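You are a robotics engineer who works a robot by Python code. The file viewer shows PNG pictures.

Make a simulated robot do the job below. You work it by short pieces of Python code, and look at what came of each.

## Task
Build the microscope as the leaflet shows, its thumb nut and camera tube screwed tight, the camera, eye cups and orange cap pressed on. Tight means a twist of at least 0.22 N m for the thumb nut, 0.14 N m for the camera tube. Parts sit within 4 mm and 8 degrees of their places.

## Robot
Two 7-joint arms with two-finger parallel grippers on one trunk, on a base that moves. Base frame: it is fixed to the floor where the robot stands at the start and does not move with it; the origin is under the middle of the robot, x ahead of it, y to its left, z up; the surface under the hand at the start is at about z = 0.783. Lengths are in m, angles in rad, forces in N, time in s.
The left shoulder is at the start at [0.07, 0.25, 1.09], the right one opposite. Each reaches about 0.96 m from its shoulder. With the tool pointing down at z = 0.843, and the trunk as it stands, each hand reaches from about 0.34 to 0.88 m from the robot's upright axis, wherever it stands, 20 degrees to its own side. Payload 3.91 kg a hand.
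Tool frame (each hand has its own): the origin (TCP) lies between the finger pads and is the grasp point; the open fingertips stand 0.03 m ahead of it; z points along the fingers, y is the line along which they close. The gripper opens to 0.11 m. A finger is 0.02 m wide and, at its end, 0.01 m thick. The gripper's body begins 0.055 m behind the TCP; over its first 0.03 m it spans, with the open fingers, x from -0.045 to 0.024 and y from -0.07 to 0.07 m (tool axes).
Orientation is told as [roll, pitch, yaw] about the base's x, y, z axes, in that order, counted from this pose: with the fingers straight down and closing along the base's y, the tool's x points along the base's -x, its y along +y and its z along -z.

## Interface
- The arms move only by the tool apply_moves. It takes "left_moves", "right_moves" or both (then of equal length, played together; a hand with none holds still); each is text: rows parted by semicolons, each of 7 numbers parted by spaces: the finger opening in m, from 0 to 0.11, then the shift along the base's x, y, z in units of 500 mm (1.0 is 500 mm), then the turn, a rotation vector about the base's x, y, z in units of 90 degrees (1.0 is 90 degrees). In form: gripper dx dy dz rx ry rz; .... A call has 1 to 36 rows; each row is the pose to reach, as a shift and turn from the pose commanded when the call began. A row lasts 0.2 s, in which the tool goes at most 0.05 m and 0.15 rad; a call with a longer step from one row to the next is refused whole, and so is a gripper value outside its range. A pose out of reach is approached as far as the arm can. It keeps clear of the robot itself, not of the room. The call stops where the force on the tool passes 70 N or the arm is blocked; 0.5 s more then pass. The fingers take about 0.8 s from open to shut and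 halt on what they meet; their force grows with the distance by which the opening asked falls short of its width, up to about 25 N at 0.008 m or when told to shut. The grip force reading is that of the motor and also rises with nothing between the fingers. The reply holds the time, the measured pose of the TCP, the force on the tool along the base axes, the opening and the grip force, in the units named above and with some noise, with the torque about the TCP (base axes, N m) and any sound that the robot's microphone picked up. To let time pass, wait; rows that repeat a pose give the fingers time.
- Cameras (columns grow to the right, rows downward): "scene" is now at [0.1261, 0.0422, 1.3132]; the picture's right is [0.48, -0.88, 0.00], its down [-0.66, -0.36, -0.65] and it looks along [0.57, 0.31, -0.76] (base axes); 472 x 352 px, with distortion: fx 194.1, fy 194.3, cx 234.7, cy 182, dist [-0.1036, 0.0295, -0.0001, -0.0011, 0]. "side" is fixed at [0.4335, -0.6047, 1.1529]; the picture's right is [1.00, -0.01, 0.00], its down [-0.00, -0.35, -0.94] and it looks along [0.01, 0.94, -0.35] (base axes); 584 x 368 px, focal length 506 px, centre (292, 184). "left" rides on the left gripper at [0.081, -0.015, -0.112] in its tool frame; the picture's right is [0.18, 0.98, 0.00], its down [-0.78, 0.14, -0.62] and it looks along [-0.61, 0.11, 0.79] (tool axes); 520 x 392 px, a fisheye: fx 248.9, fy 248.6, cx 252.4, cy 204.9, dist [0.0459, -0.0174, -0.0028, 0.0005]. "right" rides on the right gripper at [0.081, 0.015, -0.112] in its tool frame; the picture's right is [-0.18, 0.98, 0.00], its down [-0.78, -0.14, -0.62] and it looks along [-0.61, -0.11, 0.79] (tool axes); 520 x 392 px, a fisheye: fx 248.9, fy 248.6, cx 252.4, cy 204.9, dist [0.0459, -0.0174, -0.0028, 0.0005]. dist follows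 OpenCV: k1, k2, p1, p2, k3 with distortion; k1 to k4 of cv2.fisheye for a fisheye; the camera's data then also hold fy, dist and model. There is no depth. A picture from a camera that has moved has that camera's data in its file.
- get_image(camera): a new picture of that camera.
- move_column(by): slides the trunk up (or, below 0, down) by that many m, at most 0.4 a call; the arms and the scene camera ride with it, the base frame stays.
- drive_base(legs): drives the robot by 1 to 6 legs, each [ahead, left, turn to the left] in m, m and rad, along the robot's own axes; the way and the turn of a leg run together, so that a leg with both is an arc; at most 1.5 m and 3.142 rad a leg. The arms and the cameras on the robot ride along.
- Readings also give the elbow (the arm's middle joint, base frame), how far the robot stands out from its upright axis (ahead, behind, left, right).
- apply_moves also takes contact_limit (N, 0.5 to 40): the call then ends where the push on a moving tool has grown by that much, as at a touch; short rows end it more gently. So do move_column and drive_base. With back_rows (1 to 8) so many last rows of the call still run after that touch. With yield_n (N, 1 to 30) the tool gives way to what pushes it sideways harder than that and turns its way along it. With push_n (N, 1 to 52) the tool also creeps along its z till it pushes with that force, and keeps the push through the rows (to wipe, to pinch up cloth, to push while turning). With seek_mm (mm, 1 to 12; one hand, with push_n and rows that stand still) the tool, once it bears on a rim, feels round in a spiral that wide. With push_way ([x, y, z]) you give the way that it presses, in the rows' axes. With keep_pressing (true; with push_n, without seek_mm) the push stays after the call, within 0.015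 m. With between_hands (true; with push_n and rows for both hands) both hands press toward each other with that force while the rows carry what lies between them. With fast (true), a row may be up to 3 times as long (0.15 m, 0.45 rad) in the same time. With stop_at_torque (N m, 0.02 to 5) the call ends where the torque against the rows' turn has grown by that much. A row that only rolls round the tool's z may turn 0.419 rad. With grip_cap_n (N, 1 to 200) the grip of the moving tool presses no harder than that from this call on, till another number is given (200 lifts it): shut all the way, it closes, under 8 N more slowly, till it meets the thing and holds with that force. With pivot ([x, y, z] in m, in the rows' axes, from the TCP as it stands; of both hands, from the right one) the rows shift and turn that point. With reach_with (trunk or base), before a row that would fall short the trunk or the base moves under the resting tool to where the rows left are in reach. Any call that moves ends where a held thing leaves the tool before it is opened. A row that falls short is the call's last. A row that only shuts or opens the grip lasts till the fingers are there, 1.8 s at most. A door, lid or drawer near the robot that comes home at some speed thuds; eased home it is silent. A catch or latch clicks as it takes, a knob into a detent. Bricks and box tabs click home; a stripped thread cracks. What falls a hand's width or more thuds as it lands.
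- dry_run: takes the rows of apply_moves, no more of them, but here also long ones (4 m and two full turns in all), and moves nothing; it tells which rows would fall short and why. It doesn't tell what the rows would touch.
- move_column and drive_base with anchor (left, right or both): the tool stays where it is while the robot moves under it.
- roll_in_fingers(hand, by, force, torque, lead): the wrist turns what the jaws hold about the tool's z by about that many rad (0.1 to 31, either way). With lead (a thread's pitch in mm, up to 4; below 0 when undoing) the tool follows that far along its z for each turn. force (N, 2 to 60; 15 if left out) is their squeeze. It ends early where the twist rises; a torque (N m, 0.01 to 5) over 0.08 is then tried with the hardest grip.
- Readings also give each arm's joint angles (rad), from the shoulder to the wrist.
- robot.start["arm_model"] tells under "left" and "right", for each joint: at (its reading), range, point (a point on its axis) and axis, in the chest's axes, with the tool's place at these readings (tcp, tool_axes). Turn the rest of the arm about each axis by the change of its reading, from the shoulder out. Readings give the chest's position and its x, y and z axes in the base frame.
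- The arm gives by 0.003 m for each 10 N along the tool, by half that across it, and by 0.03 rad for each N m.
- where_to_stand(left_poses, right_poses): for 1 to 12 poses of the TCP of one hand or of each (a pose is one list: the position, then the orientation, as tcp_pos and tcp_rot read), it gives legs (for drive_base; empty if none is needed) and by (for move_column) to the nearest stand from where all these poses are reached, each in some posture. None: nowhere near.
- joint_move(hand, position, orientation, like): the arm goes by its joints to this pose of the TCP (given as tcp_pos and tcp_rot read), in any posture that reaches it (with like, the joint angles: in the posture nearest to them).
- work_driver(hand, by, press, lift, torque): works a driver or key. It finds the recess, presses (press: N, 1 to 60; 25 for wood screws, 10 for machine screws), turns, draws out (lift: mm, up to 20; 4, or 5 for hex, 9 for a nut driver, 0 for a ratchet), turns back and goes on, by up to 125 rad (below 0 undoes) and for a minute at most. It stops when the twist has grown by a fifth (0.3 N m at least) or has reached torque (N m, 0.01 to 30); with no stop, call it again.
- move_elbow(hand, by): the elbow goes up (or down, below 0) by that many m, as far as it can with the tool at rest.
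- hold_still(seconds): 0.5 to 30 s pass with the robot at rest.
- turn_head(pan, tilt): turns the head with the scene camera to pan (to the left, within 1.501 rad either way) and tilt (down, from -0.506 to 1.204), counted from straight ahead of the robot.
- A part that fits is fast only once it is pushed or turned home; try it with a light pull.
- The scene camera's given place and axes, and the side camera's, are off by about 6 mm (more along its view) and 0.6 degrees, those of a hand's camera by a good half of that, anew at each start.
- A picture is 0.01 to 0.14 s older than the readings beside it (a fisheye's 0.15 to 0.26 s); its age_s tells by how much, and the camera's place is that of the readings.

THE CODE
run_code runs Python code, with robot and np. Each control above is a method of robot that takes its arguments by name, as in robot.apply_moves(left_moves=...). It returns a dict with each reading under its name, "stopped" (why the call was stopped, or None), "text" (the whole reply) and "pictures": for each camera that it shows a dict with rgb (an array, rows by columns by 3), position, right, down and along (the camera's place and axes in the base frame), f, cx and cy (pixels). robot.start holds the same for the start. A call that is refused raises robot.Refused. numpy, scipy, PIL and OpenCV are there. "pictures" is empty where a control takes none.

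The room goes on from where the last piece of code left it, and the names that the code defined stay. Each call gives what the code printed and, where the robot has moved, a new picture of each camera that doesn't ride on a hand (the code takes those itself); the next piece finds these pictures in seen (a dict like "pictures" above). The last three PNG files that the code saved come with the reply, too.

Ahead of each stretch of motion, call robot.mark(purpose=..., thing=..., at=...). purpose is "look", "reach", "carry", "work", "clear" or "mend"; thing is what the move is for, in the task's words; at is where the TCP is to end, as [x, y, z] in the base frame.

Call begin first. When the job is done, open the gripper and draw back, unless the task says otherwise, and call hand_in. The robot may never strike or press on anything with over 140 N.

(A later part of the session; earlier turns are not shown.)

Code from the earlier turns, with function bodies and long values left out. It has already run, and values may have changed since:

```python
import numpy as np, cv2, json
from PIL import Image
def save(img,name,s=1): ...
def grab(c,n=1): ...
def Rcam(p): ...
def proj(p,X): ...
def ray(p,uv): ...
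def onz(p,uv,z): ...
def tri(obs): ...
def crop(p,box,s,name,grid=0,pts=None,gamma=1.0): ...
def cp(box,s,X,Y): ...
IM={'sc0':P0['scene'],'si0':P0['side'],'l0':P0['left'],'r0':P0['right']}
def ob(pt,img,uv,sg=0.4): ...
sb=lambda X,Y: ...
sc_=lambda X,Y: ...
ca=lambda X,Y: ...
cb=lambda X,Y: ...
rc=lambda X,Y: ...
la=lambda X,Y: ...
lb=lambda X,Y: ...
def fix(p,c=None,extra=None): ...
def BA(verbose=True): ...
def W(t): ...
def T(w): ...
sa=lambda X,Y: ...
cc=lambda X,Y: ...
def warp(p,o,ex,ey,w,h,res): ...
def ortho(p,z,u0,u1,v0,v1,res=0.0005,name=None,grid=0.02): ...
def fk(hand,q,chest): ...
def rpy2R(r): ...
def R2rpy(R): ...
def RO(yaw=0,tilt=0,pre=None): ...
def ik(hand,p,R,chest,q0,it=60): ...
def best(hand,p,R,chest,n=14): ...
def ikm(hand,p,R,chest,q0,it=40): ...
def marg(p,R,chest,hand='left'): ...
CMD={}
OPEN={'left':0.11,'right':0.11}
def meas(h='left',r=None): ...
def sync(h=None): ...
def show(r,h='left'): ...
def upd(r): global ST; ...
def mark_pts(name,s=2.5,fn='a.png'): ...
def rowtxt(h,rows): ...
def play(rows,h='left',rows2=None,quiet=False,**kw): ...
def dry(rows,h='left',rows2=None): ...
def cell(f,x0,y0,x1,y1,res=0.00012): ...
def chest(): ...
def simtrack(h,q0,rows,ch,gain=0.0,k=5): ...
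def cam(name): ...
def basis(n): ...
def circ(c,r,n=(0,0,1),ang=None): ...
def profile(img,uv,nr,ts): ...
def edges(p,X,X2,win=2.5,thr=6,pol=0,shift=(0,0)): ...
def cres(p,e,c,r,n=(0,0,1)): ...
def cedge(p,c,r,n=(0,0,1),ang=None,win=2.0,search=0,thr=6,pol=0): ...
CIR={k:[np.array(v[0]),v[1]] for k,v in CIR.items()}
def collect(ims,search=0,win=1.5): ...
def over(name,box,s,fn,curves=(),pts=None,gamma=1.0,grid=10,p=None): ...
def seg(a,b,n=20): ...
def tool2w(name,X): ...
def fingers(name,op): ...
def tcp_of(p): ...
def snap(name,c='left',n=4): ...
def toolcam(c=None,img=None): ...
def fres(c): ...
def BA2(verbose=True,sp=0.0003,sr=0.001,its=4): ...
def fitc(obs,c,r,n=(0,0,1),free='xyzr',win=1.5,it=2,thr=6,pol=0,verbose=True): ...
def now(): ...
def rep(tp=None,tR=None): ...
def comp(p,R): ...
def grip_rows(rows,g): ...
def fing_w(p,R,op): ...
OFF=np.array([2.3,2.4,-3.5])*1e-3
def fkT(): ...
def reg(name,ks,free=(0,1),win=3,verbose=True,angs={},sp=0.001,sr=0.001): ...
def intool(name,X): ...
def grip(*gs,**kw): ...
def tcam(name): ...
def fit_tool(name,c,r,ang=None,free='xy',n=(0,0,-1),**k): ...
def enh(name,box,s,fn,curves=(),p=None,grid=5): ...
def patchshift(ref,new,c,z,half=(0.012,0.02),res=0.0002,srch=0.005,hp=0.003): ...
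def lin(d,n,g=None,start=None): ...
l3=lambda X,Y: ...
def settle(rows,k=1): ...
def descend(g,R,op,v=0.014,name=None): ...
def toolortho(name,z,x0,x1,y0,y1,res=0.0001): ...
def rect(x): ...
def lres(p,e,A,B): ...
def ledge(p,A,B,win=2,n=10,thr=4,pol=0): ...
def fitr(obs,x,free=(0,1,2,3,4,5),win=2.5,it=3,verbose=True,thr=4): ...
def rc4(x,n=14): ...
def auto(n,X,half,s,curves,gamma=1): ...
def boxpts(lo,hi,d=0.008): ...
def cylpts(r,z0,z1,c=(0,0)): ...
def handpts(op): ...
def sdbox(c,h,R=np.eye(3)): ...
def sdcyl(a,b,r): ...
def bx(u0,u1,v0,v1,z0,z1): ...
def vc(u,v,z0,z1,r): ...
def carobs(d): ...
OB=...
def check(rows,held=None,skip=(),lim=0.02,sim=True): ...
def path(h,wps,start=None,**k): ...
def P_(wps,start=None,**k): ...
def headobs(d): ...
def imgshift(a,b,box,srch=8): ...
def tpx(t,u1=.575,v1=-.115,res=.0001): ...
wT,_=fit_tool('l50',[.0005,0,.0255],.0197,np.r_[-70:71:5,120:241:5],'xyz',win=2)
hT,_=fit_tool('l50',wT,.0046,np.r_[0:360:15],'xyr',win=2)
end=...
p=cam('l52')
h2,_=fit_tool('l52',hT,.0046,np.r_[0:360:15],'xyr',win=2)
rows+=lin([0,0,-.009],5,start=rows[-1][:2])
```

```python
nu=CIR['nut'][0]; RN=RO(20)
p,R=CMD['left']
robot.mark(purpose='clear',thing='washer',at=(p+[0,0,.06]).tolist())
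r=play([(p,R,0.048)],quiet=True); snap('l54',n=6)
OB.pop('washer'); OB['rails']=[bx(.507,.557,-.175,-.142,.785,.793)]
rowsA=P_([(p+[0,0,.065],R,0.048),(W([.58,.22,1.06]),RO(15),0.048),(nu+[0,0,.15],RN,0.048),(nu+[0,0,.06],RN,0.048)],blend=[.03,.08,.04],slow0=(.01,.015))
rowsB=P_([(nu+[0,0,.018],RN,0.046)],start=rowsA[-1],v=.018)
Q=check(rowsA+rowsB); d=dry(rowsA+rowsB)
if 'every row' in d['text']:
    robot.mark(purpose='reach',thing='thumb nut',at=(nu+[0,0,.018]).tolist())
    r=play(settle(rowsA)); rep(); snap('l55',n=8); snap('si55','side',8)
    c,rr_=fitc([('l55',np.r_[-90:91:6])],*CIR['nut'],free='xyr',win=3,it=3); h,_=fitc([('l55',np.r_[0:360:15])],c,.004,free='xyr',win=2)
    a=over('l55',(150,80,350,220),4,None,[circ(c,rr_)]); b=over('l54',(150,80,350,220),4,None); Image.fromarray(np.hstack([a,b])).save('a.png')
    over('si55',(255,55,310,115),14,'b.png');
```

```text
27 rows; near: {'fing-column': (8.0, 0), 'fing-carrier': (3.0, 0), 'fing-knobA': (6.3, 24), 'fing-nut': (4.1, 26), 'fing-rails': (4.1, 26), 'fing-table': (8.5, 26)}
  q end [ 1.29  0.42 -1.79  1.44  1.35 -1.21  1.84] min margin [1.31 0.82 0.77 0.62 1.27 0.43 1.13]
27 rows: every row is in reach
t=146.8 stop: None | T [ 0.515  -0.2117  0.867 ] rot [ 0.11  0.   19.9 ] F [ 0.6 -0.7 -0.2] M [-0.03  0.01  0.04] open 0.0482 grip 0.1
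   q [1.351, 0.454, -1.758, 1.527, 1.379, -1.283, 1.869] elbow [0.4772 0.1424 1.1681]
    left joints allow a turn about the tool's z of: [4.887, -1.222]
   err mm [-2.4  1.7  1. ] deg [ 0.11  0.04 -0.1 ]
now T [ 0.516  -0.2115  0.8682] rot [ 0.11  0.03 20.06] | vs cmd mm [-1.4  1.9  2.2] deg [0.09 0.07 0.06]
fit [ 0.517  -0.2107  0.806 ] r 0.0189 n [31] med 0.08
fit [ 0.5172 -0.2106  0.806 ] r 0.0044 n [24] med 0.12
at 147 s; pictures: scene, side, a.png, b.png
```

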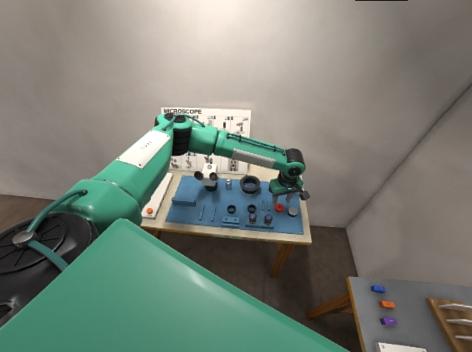

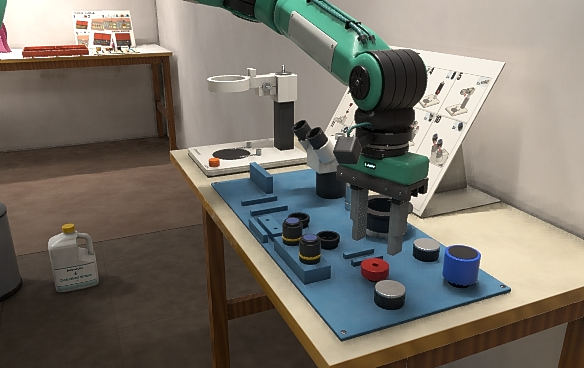

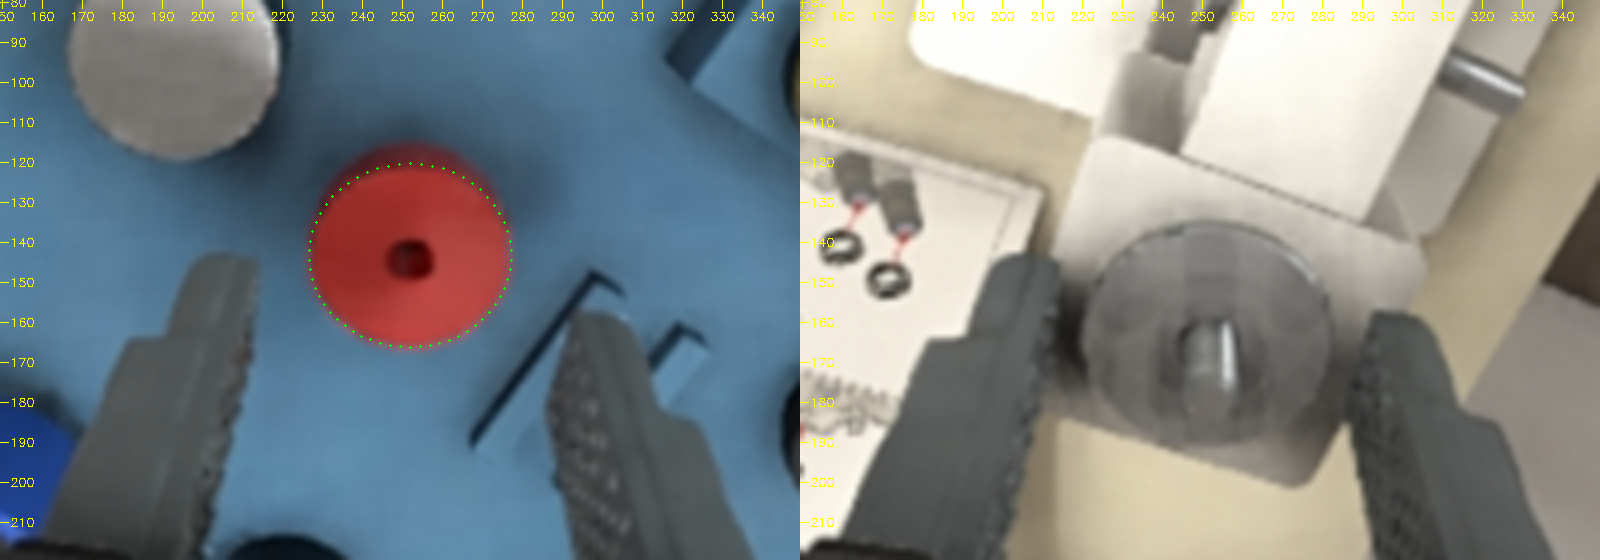

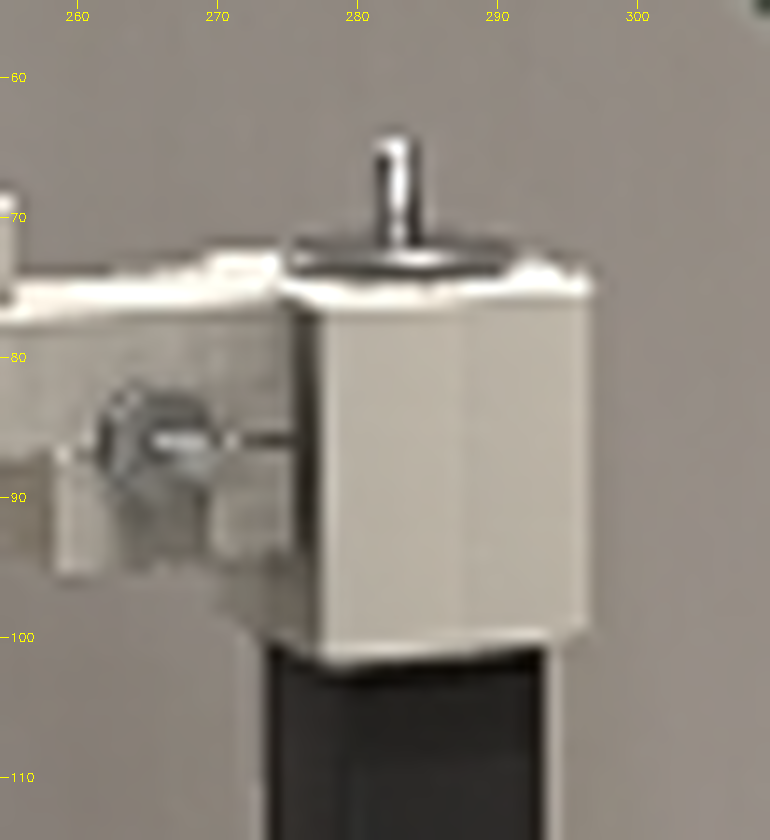

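```python
fitc([('l55',np.r_[-70:130:6])],*CIR['knobA'],free='xyr',win=3,it=3)
p,R=CMD['left']
descend(np.r_[p[:2],.8235]+W([.0003,.0006,0]),RN,0.046,name='l56')
c2,rr_=fitc([('l56',np.r_[-80:101:5])],c,.0189,free='xyz',win=4,it=3); h,_=fitc([('l56',np.r_[0:360:15])],c2,.0044,free='xyr',win=2); print(intool('l56',c2),intool('l56',h))
over('l56',(170,100,330,230),8,'a.png',[circ(c2,.0189)]+fingers('l56',.046));
```

```text
fit [ 0.5039 -0.2657  0.8047] r 0.0186 n [34] med 0.23
t=148.3 stop: None | T [ 0.5167 -0.2138  0.8257] rot [ 0.23  0.29 20.01] F [-1.3 -0.4 -0.2] M [-0.01 -0.01 -0.04] open 0.0464 grip 0.1
   q [1.3, 0.424, -1.787, 1.459, 1.349, -1.225, 1.85] elbow [0.4712 0.1316 1.1459]
    left joints allow a turn about the tool's z of: [4.712, -1.222]
   err mm [-1.  -1.   2.2] deg [0.12 0.35 0.01]
now T [ 0.5171 -0.2123  0.8241] rot [ 0.22  0.05 20.18] | vs cmd mm [-0.6  0.5  0.6] deg [0.19 0.12 0.18]
fit [ 0.5182 -0.2118  0.8012] r 0.0189 n [37] med 0.10
fit [ 0.5185 -0.2115  0.8012] r 0.0046 n [24] med 0.15
[-0.0012  0.      0.0229] [-0.0016  0.0002  0.0229]
at 148 s; pictures: scene, side, a.png
```

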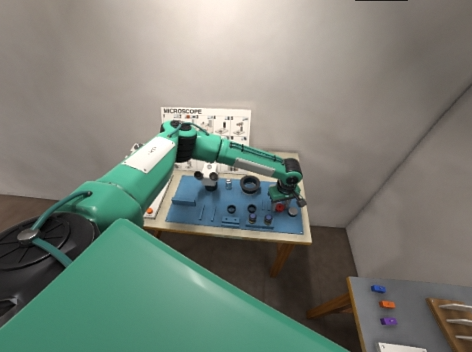

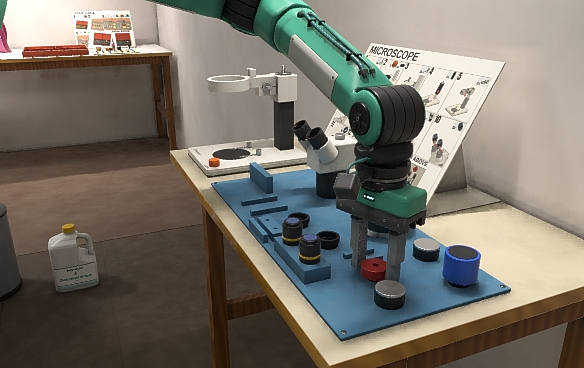

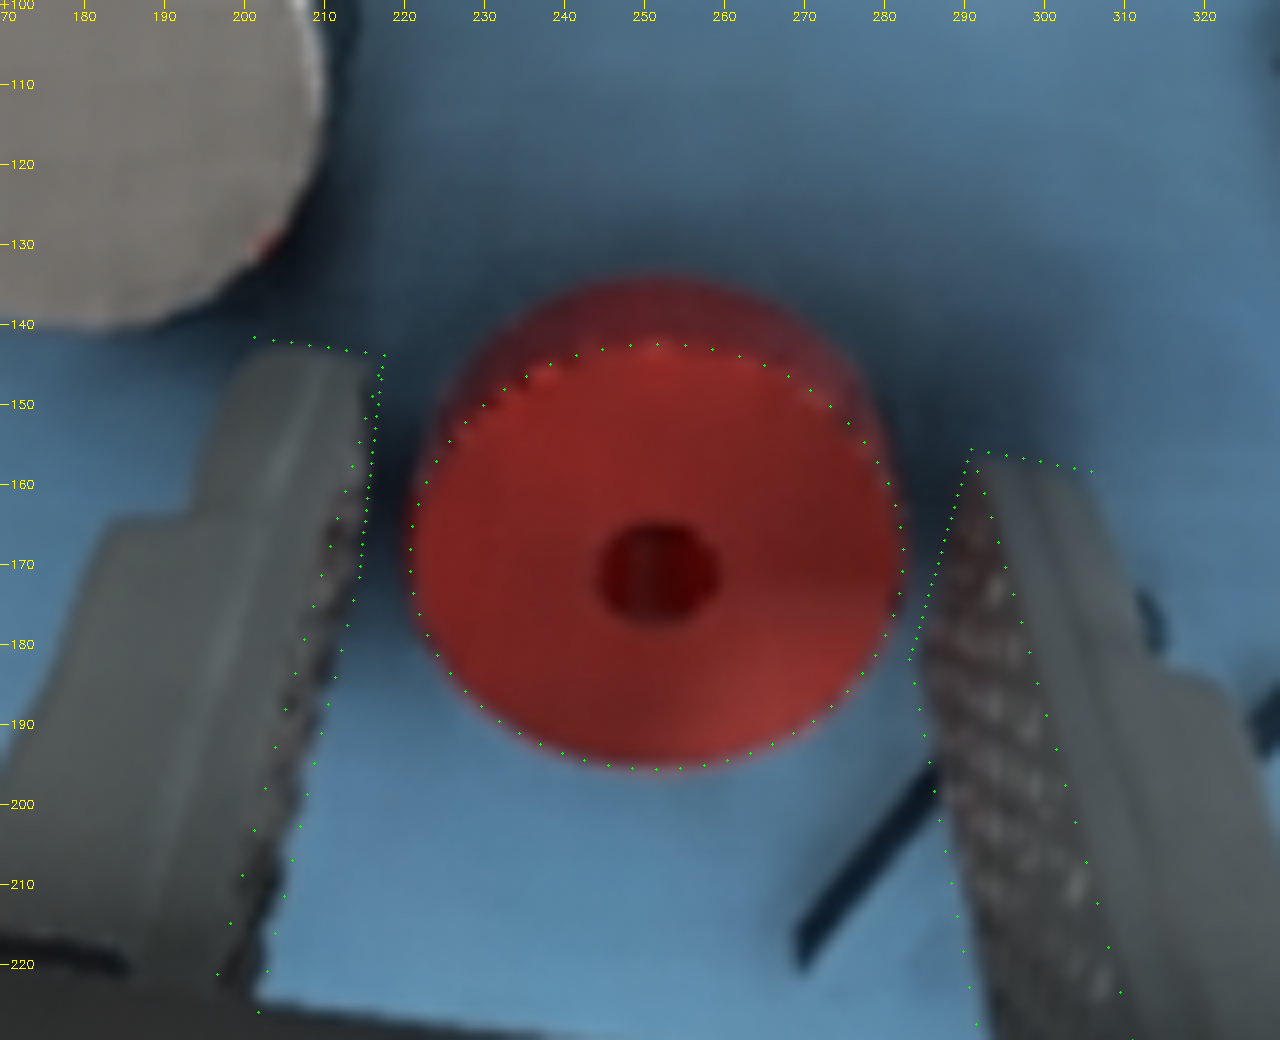

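```python
print(fkT()+OFF)
rows=settle(lin(RN[:,0]*.0006,1)); p,R=rows[-1][:2]
r=play(rows+[(p,R,0.041),(p,R,0.030)]); rep(); snap('l57',n=8); print(fkT()+OFF)
nT,nr=fit_tool('l57',[.0005,0,.0185],.0186,np.r_[-65:66:5,125:236:5],'xyr',win=3,it=3); nH,_=fit_tool('l57',nT,.0044,np.r_[0:360:15],'xyr',win=2)
nB,_=fit_tool('l57',nT+[0,0,.014],nr,np.r_[135:226:5],'z',win=2)
over('l57',(170,100,330,230),8,'a.png',[circ(tool2w('l57',nT)[0],nr),circ(tool2w('l57',nB)[0],nr)]);
```

```text
[ 0.5172 -0.2129  0.8265]
t=149.9 stop: None | T [ 0.5169 -0.2141  0.8254] rot [-0.11 -0.11 20.01] F [-0.3 -0.1  3.5] M [0.04 0.06 0.01] open 0.0365 grip 19.5
   q [1.3, 0.426, -1.787, 1.464, 1.34, -1.222, 1.857] elbow [0.4728 0.1347 1.1495]
    left_mean force: [-0.13, 0.11, 0.46] / right_mean force: [-0.07, 0.02, -0.01] / left joints allow a turn about the tool's z of: [4.712, -1.222]
   err mm [-0.2 -1.1  1.9] deg [-0.07 -0.15  0.01]
now T [ 0.5166 -0.2133  0.8258] rot [-0.03 -0.18 20.05] | vs cmd mm [-0.6 -0.2  2.3] deg [ 0.03 -0.18  0.05]
[ 0.5171 -0.2128  0.8269]
tool [ 0.   -0.06 18.5 ] r 18.71
tool [-0.66 -0.2  18.5 ] r 4.54
tool [ 0.   -0.06 30.28] r 18.71
at 150 s; pictures: scene, side, a.png
```

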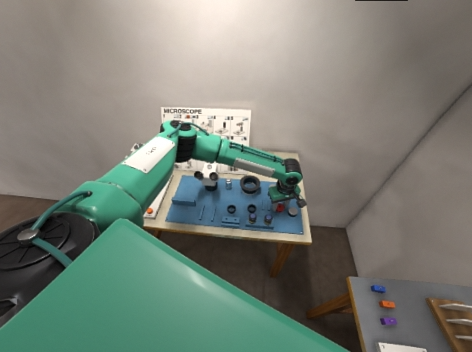

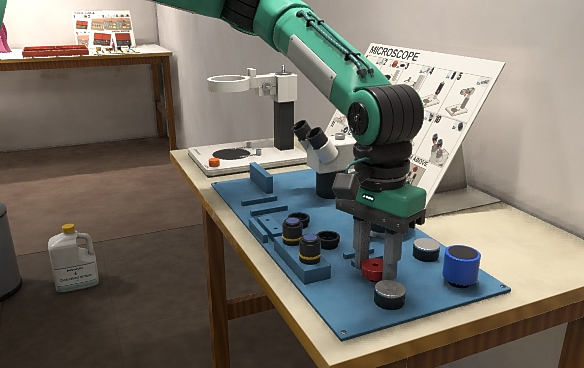

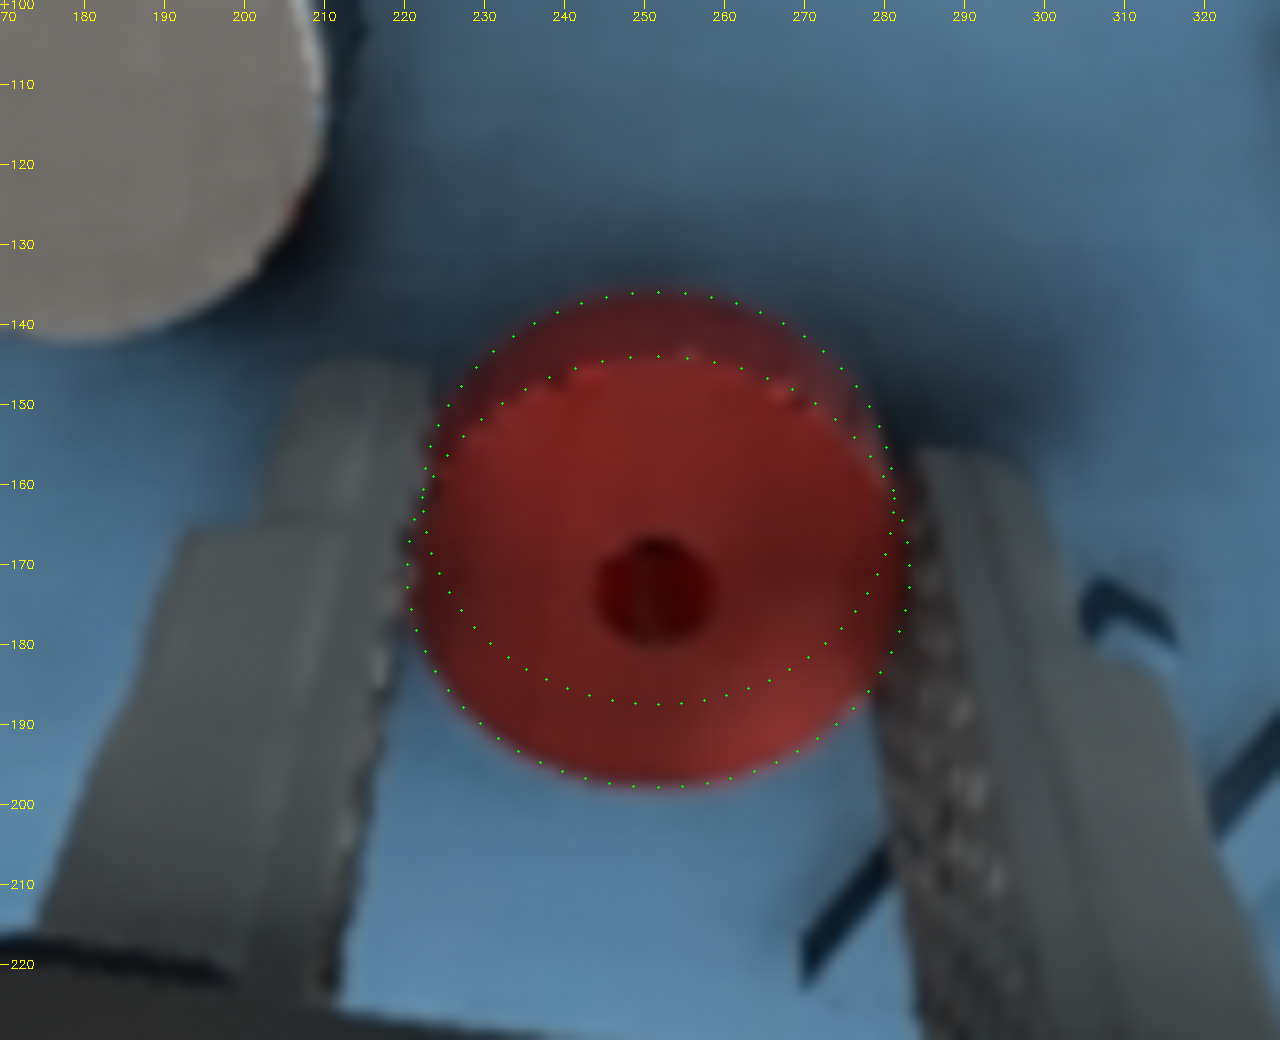

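```python
nBot=np.array([-.0009,0,.041]); STUD=W([.6374,.3913,.9975])
end=STUD+[0,0,.004]-RN@nBot
p,R=CMD['left']
held=cylpts(.019,.02,.041)
rows=P_([(p+[0,0,.17],R),(end+W([-.03,-.15,.035]),R),(end+[0,0,.035],R),(end,R)],blend=[.09,.08,.018],slow0=(.005,.012))
check(rows,held,skip=('nut','table','rails','knobA')); d=dry(rows)
if 'every row' in d['text']:
    robot.mark(purpose='carry',thing='thumb nut',at=(end-[0,0,.02]).tolist())
    r=play(settle(rows)); rep(); snap('l58',n=8); print(fkT()+OFF)
    s54=onz(cam('l54'),(252.3,178.3),.9975); print('stud in l54',T(s54))
    a=ortho(cam('l54'),.9755,.57,.67,.345,.44,.00015,None,.01); b=ortho(cam('l58'),.9755,.57,.67,.345,.44,.00015,None,.01); Image.fromarray(np.hstack([a,b])).save('a.png')
    enh('l54',(235,150,270,190),18,'b.png',[circ(s54,.0031,ang=np.arange(0,360,20)),circ(s54-[0,0,.019],.0031,ang=np.arange(0,360,20))])
    for c,h in (((.612,.370),(.006,.012)),((.612,.412),(.006,.012))): print(patchshift('l54','l58',c,.9755,h,srch=.004))
```

```text
23 rows; near: {'held-column': (15.1, 22)}
  q end [ 1.63  1.51 -1.69  1.41  1.59 -1.51  0.65] min margin [1.29 0.83 0.78 0.66 1.27 0.41 1.13]
23 rows: every row is in reach
t=155.4 stop: None | T [0.634  0.3921 1.0445] rot [ 0.23  0.06 19.96] F [-0.   0.2 -0.6] M [0.04 0.02 0.01] open 0.0365 grip 19.5
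   q [1.48, 1.524, -1.525, 1.443, 1.569, -1.525, 0.67] elbow [0.2733 0.49   1.2501]
    left joints allow a turn about the tool's z of: [3.665, -2.269]
   err mm [-2.5  1.1  2. ] deg [ 0.2   0.13 -0.04]
now T [0.6352 0.3923 1.0429] rot [ 0.29  0.11 20.02] | vs cmd mm [-1.4  1.3  0.4] deg [0.24 0.2  0.02]
[0.634  0.3943 1.0459]
stud in l54 [0.6373 0.3912 0.9975]
(array([-0.8, -0.4]), 0.91)
(array([-0.6,  0.4]), 0.69)
at 155 s; pictures: scene, side, a.png, b.png
```

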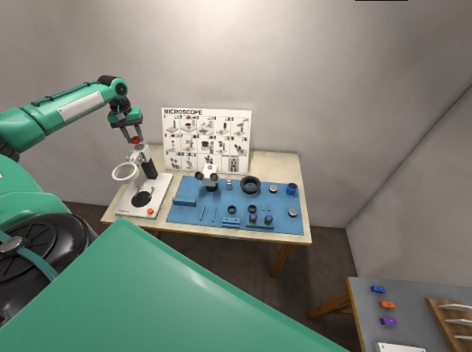

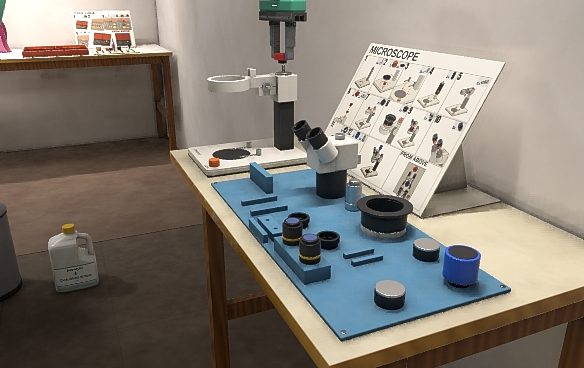

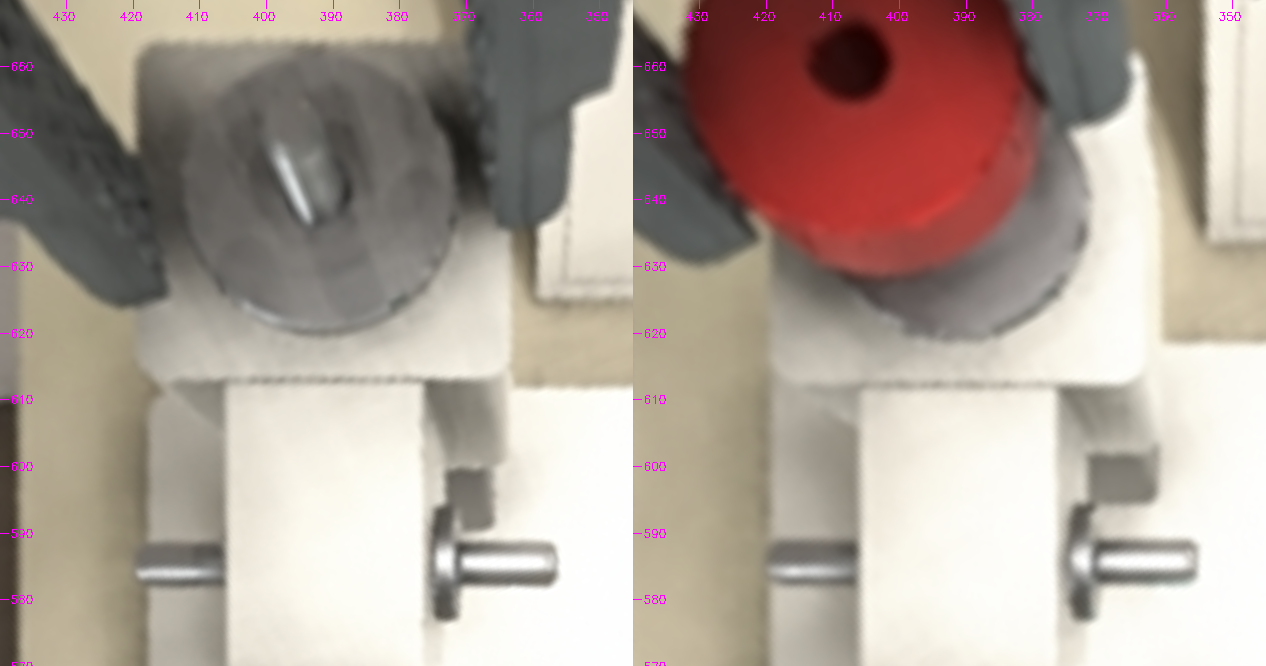

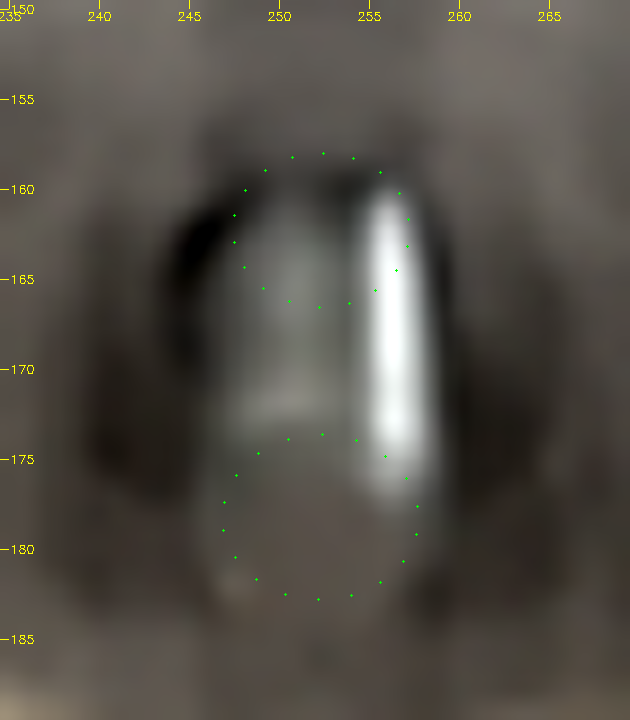

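```python
robot.mark(purpose='work',thing='thumb nut',at=(end-[0,0,.022]).tolist())
rows=lin(W([.0006,-.0009,-.0005]),1); rows+=lin([0,0,-.009],6,start=rows[-1][:2]); rows+=lin([0,0,-.015],7,start=rows[-1][:2])
r=play(rows,contact_limit=3); rep(); snap('l59',n=8); print(fkT()+OFF); snap('si59','side',8)
for c,h in (((.612,.370),(.006,.012)),((.612,.412),(.006,.012))): print(patchshift('l54','l59',c,.9755,h,srch=.004))
print('nut bottom',T(tool2w('l59',nBot)[0]))
a=over('l59',(190,90,320,210),6,None); b=over('si59',(263,42,303,82),18,None); Image.fromarray(np.hstack([a,b])).save('a.png')
```

```text
t=157.2 stop: stopped in row 7 (left hand): the force on the tool changed by as much as was asked; the commanded pose now lies on the row's line, as far along as the tool got | T [0.6358 0.3898 1.0377] rot [ 0.34  0.06 19.96] F [0.4 0.4 0.6] M [ 0.02 -0.01  0.01] open 0.0365 grip 19.8
   q [1.47, 1.517, -1.527, 1.44, 1.569, -1.515, 0.672] elbow [0.2783 0.4876 1.2511]
    left joints allow a turn about the tool's z of: [3.665, -2.269] / stopped in row 7 (left hand): the force on the tool changed by as much as was asked; the commanded pose now lies on the row's line, as far along as the tool got
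   err mm [-1.4 -0.3 19.7] deg [ 0.3   0.17 -0.04]
now T [0.6362 0.3907 1.039 ] rot [ 0.23  0.04 20.01] | vs cmd mm [0.4 0.9 1.3] deg [-0.11 -0.06  0.05]
[0.6353 0.3919 1.0406]
(array([-0.6,  0.8]), 0.89)
(array([-0.6,  1. ]), 0.82)
nut bottom [0.637  0.3912 0.998 ]
at 157 s; pictures: scene, side, a.png
```

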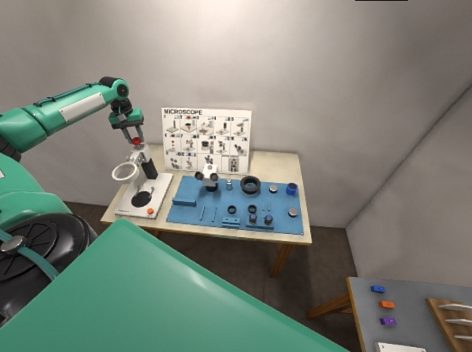

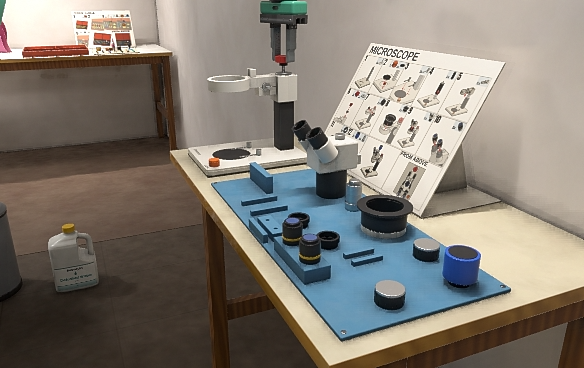

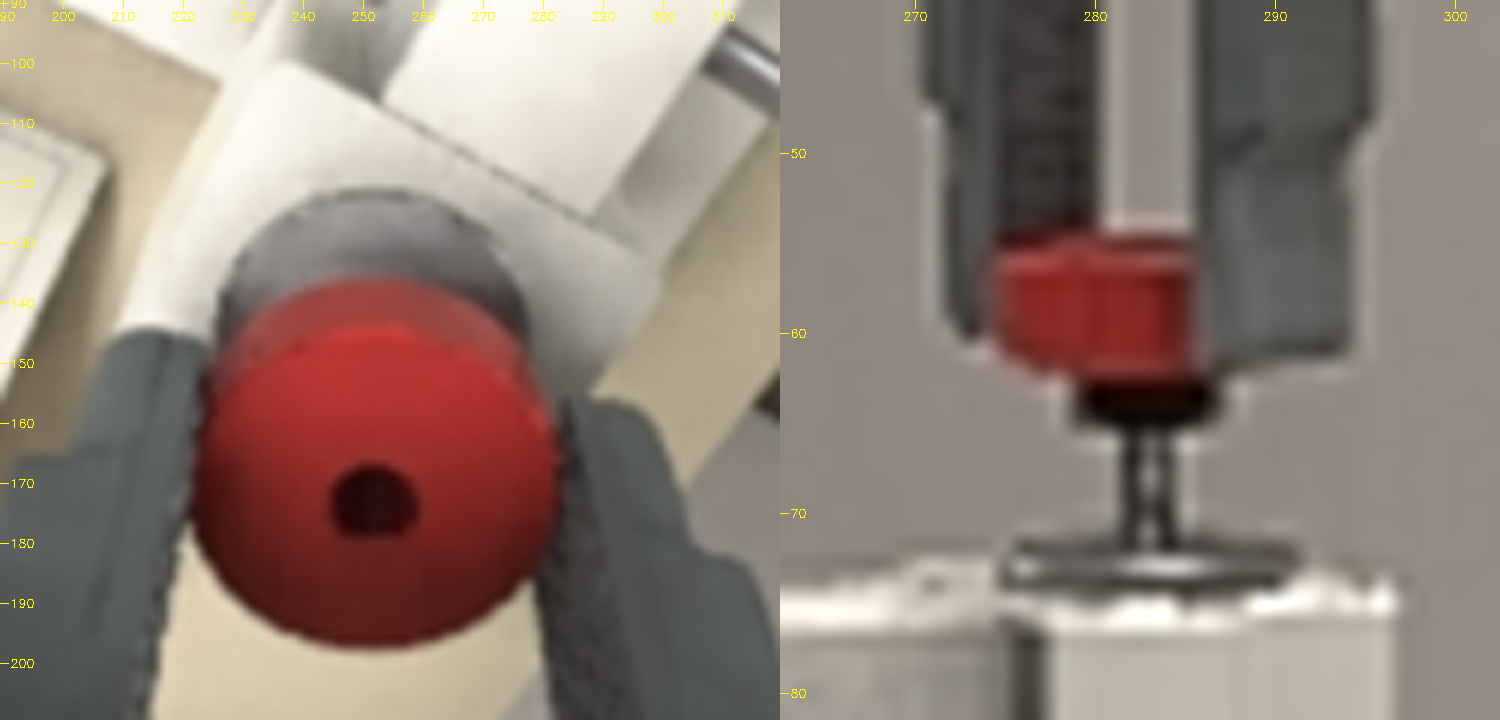

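```python
p,R=CMD['left']
r=play([(p,R,OPEN['left'])]*3,push_n=8,seek_mm=2.5); rep(); snap('l60',n=8); print(fkT()+OFF); snap('si60','side',8)
for c,h in (((.612,.370),(.006,.012)),((.612,.412),(.006,.012))): print(patchshift('l54','l60',c,.9755,h,srch=.004))
print('nut bottom',T(tool2w('l60',nBot)[0]))
a=over('l60',(190,90,320,210),6,None); b=over('si60',(263,42,303,82),18,None); Image.fromarray(np.hstack([a,b])).save('a.png')
```

```text
t=160.0 stop: stopped in row 3 (left hand): it sank and bears again, or is held from two sides; the commanded pose is now the measured one | T [0.6348 0.3916 1.0271] rot [ 0.34  0.06 19.96] F [-0.8 -0.5  1. ] M [ 0.04 -0.01  0.03] open 0.0365 grip 19.4
   q [1.447, 1.517, -1.532, 1.435, 1.573, -1.485, 0.668] elbow [0.2771 0.4864 1.2514]
    left_mean force: [-0.51, 1.89, 3.63] / right_mean force: [-0.04, 0.15, -0.14] / left joints allow a turn about the tool's z of: [3.665, -2.269] / the left tool went since the first touch: [-0.0003, 0.0007, -0.011] / stopped in row 3 (left hand): it sank and bears again, or is held from two sides; the commanded pose is now the measured one
   err mm [ -1.    1.8 -10.6] deg [0. 0. 0.]
now T [0.636  0.3922 1.0275] rot [ 0.27  0.11 20.11] | vs cmd mm [1.2 0.5 0.4] deg [-0.09  0.02  0.15]
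[0.6352 0.3935 1.0293]
(array([-0.8,  1. ]), 0.88)
(array([-0.6,  1. ]), 0.81)
nut bottom [0.6367 0.3927 0.9865]
at 160 s; pictures: scene, side, a.png
```

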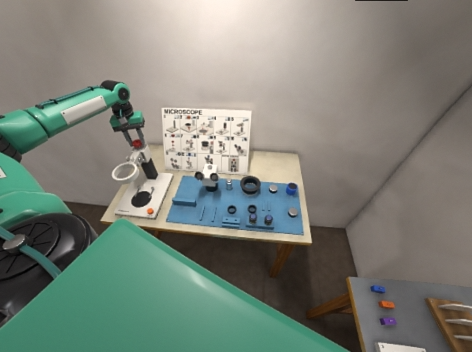

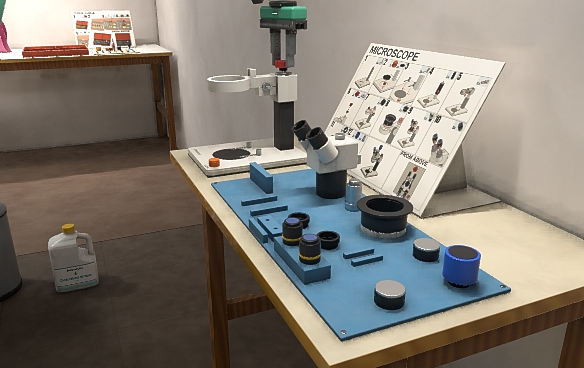

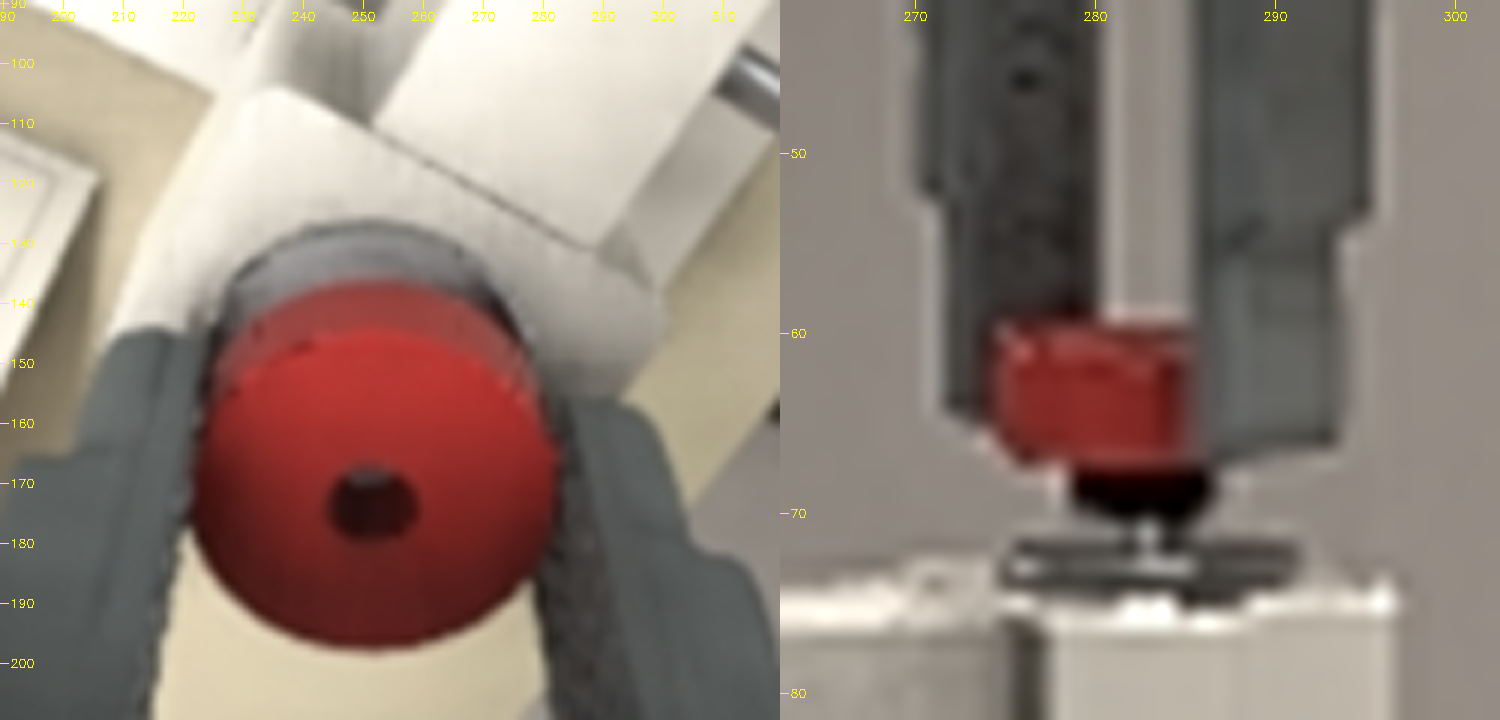

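```python
def nutz(name):
    p=IM[name]['rgb'].astype(float); sub=p[48:78,276:283]; red=(sub[...,0]-sub[...,1]).mean(1)
    return np.round(red,0)
r=upd(robot.roll_in_fingers(hand='left',by=6.28,force=15,torque=0.3,lead=1.5)); show(r); sync('left'); OPEN['left']=r['left_opening']; rep()
snap('l61',n=8); snap('si61','side',8); print(nutz('si60')); print(nutz('si61'))
a=over('l61',(190,90,320,210),6,None); b=over('si61',(263,42,303,82),18,None); Image.fromarray(np.hstack([a,b])).save('a.png')
```

```text
t=177.2 stop: None | T [0.6363 0.3915 1.0268] rot [   0.06   -0.17 -159.61] F [-1.   0.1 -0.3] M [-0.    0.04 -0.01] open 0.0563 grip 0.1
   q [1.054, 1.511, -1.114, 1.431, 1.552, -1.508, -2.473] elbow [0.2763 0.4874 1.2404]
    left_mean force: [0.05, 0.08, 0.01] / right_mean force: [-0.04, 0.3, -0.18] / fingers rolled: 6.283 / strokes: 3
now T [0.6368 0.3924 1.0261] rot [   0.1    -0.19 -159.6 ] | vs cmd mm [ 0.5  0.9 -0.7] deg [-0.05  0.    0.01]
[ 5.  4.  4.  4.  4.  4.  5.  5.  5.  5. 10. 27. 55. 78. 88. 90. 91. 90. 81. 60. 31. 11.  6.  5.  5.  3.  3.  5.  6.  6.]
[ 7.  7.  7.  7.  7.  7.  6.  6.  6.  7.  7.  9. 22. 51. 81. 95. 95. 93. 88. 72. 43. 19.  8.  6.  5.  3.  3.  5.  6.  7.]
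at 177 s; pictures: scene, side, a.png
```

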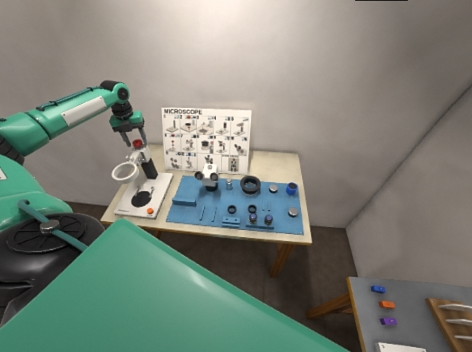

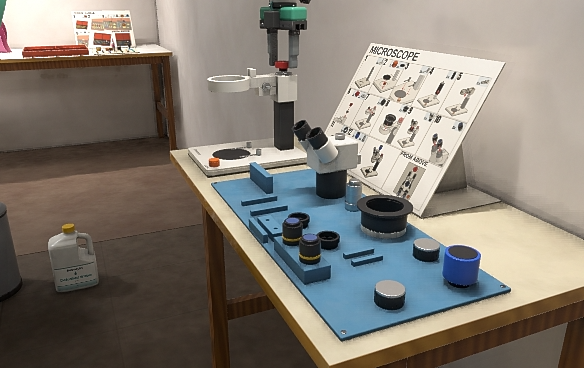

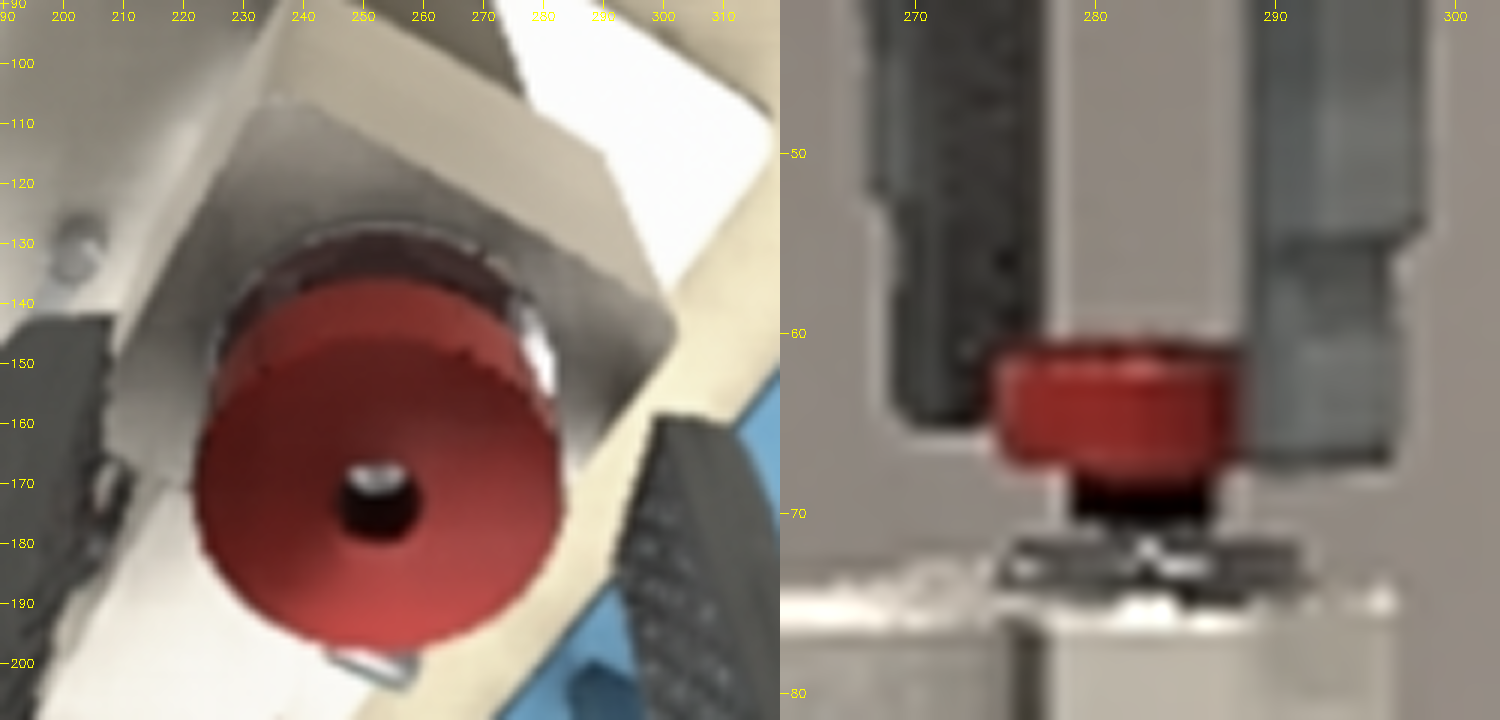

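```python
robot.mark(purpose="work", thing="thumb nut", at=[float(x) for x in W(np.array([0.6365,0.392,1.021]))])
r=robot.roll_in_fingers(hand='left',by=31,force=15,torque=0.3,lead=1.5)
print(r['text'])
upd(r)
snap('si62','side')
print(nutz('si62'))
```

```text
time: 243.8
left_tcp_pos: [0.4345, 0.6083, 1.0211]
left_tcp_rot: [-0.003, 0.002, -2.578]
left_force: [-0.2, 0.5, 0.2]
left_mean force: [0.12, 0.21, -0.54]
left_ft_torque: [0.02, 0.0, 0.0]
left_opening: 0.0552
left_finger_force: 0.1
left_joint angles: [0.469, 1.463, -0.459, 1.435, 1.471, -1.566, -2.665]
left_elbow: [0.0641, 0.5566, 1.2136]
right_tcp_pos: [0.3986, -0.4509, 1.2191]
right_tcp_rot: [-0.001, -0.001, -0.4]
right_force: [-0.4, -0.1, 0.0]
right_mean force: [-0.37, 0.08, 0.15]
right_ft_torque: [0.03, 0.01, -0.02]
right_opening: 0.11
right_finger_force: 0.0
right_joint angles: [1.894, 1.257, -1.482, 2.107, -1.276, 1.857, -1.845]
right_elbow: [0.1601, -0.7149, 1.2981]
trunk travel left (down, up): [-0.689, 0.251]
robot x, y, heading: [-0.0487, -0.0943, -0.0]
stands out: [0.565, 0.29, 0.78, 0.698]
chest position: [-0.0424, -0.0908, 1.2538]
chest axes: [[1.0, -0.0001, -0.0026], [0.0001, 1.0, -0.0007], [0.0026, 0.0007, 1.0]]
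head pan, tilt: [0.501, 0.855]
fingers rolled: 19.024
strokes: 7
[ 4.  3.  4.  4.  4.  4.  4.  4.  4.  4.  4.  4.  7. 19. 42. 64. 74. 74. 72. 70. 64. 49. 26.  9.  4.  2.  4.  5.  6.  7.]
at 244 s; pictures: scene, side
```

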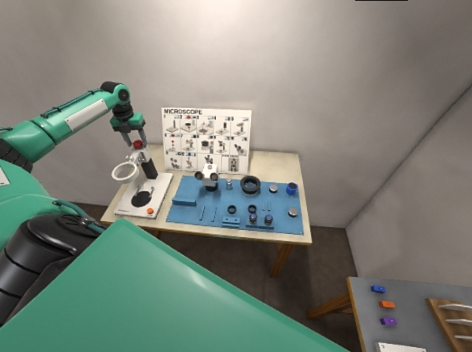

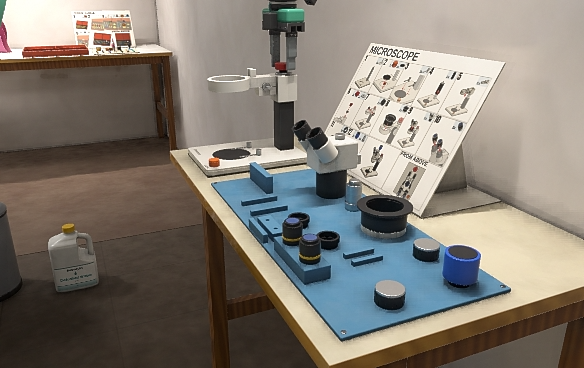

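```python
crop(IM['si62'],(263,42,303,82),16,'a.png')
r=robot.roll_in_fingers(hand='left',by=19,force=15,torque=0.3,lead=1.5)
print(r['text'])
upd(r)
snap('si63','side')
print(nutz('si63'))
crop(IM['si63'],(263,42,303,82),16,'b.png');
```

```text
time: 265.8
left_tcp_pos: [0.4333, 0.6069, 1.022]
left_tcp_rot: [0.001, -0.001, -0.729]
left_force: [-0.1, 0.5, -0.5]
left_mean force: [0.43, 0.01, 0.34]
left_ft_torque: [-0.01, -0.01, 0.01]
left_opening: 0.0555
left_finger_force: 0.1
left_joint angles: [0.407, 1.449, -0.379, 1.435, 1.456, -1.581, -0.819]
left_elbow: [0.0618, 0.5522, 1.2072]
right_tcp_pos: [0.3986, -0.4509, 1.2191]
right_tcp_rot: [-0.001, -0.001, -0.4]
right_force: [0.6, -0.1, 0.2]
right_mean force: [-0.2, 0.12, 0.17]
right_ft_torque: [-0.01, 0.02, 0.01]
right_opening: 0.11
right_finger_force: 0.0
right_joint angles: [1.894, 1.257, -1.482, 2.107, -1.276, 1.857, -1.845]
right_elbow: [0.1601, -0.7149, 1.2981]
trunk travel left (down, up): [-0.689, 0.251]
robot x, y, heading: [-0.0487, -0.0943, -0.0]
stands out: [0.535, 0.29, 0.764, 0.698]
chest position: [-0.0423, -0.0907, 1.2538]
chest axes: [[1.0, -0.0001, -0.0026], [0.0001, 1.0, -0.0007], [0.0026, 0.0007, 1.0]]
head pan, tilt: [0.501, 0.855]
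fingers rolled: 1.92
strokes: 3
stopped: the twist at the wrist rose to the torque asked for
[ 6.  6.  6.  6.  6.  6.  5.  6.  6.  6.  5.  5.  6.  9. 17. 33. 48. 54. 53. 51. 48. 40. 25. 11.  5.  3.  3.  4.  6.  6.]
at 266 s; pictures: scene, side, a.png, b.png
```

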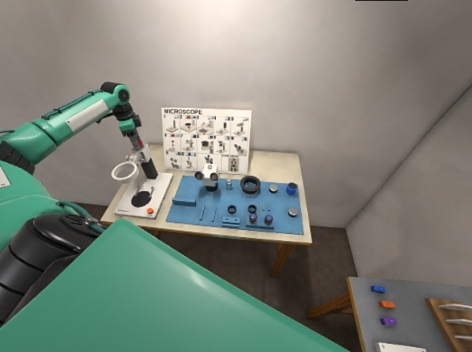

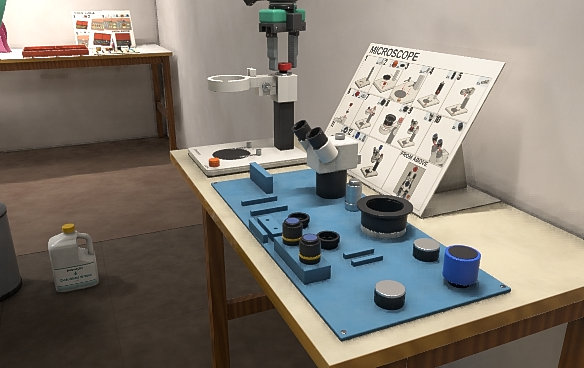

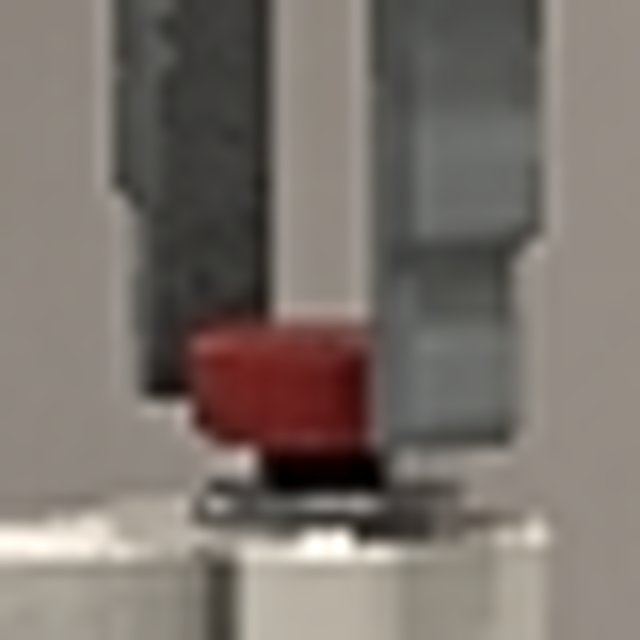

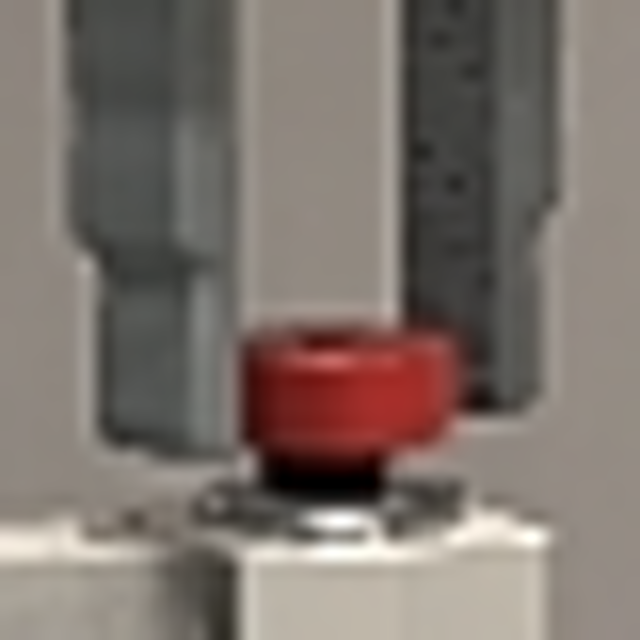

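```python
sync('left'); OPEN['left']=0.0555
snap('l63'); rep()
Image.fromarray(cv2.resize(IM['l63']['rgb'],None,fx=2,fy=2,interpolation=cv2.INTER_CUBIC)).save('a.png')
```

```text
now T [0.6374 0.3914 1.0194] rot [ -0.02  -0.14 -64.61] | vs cmd mm [ 2.1  1.  -2.6] deg [-0.11  0.04  0.06]
at 266 s; pictures: a.png
```

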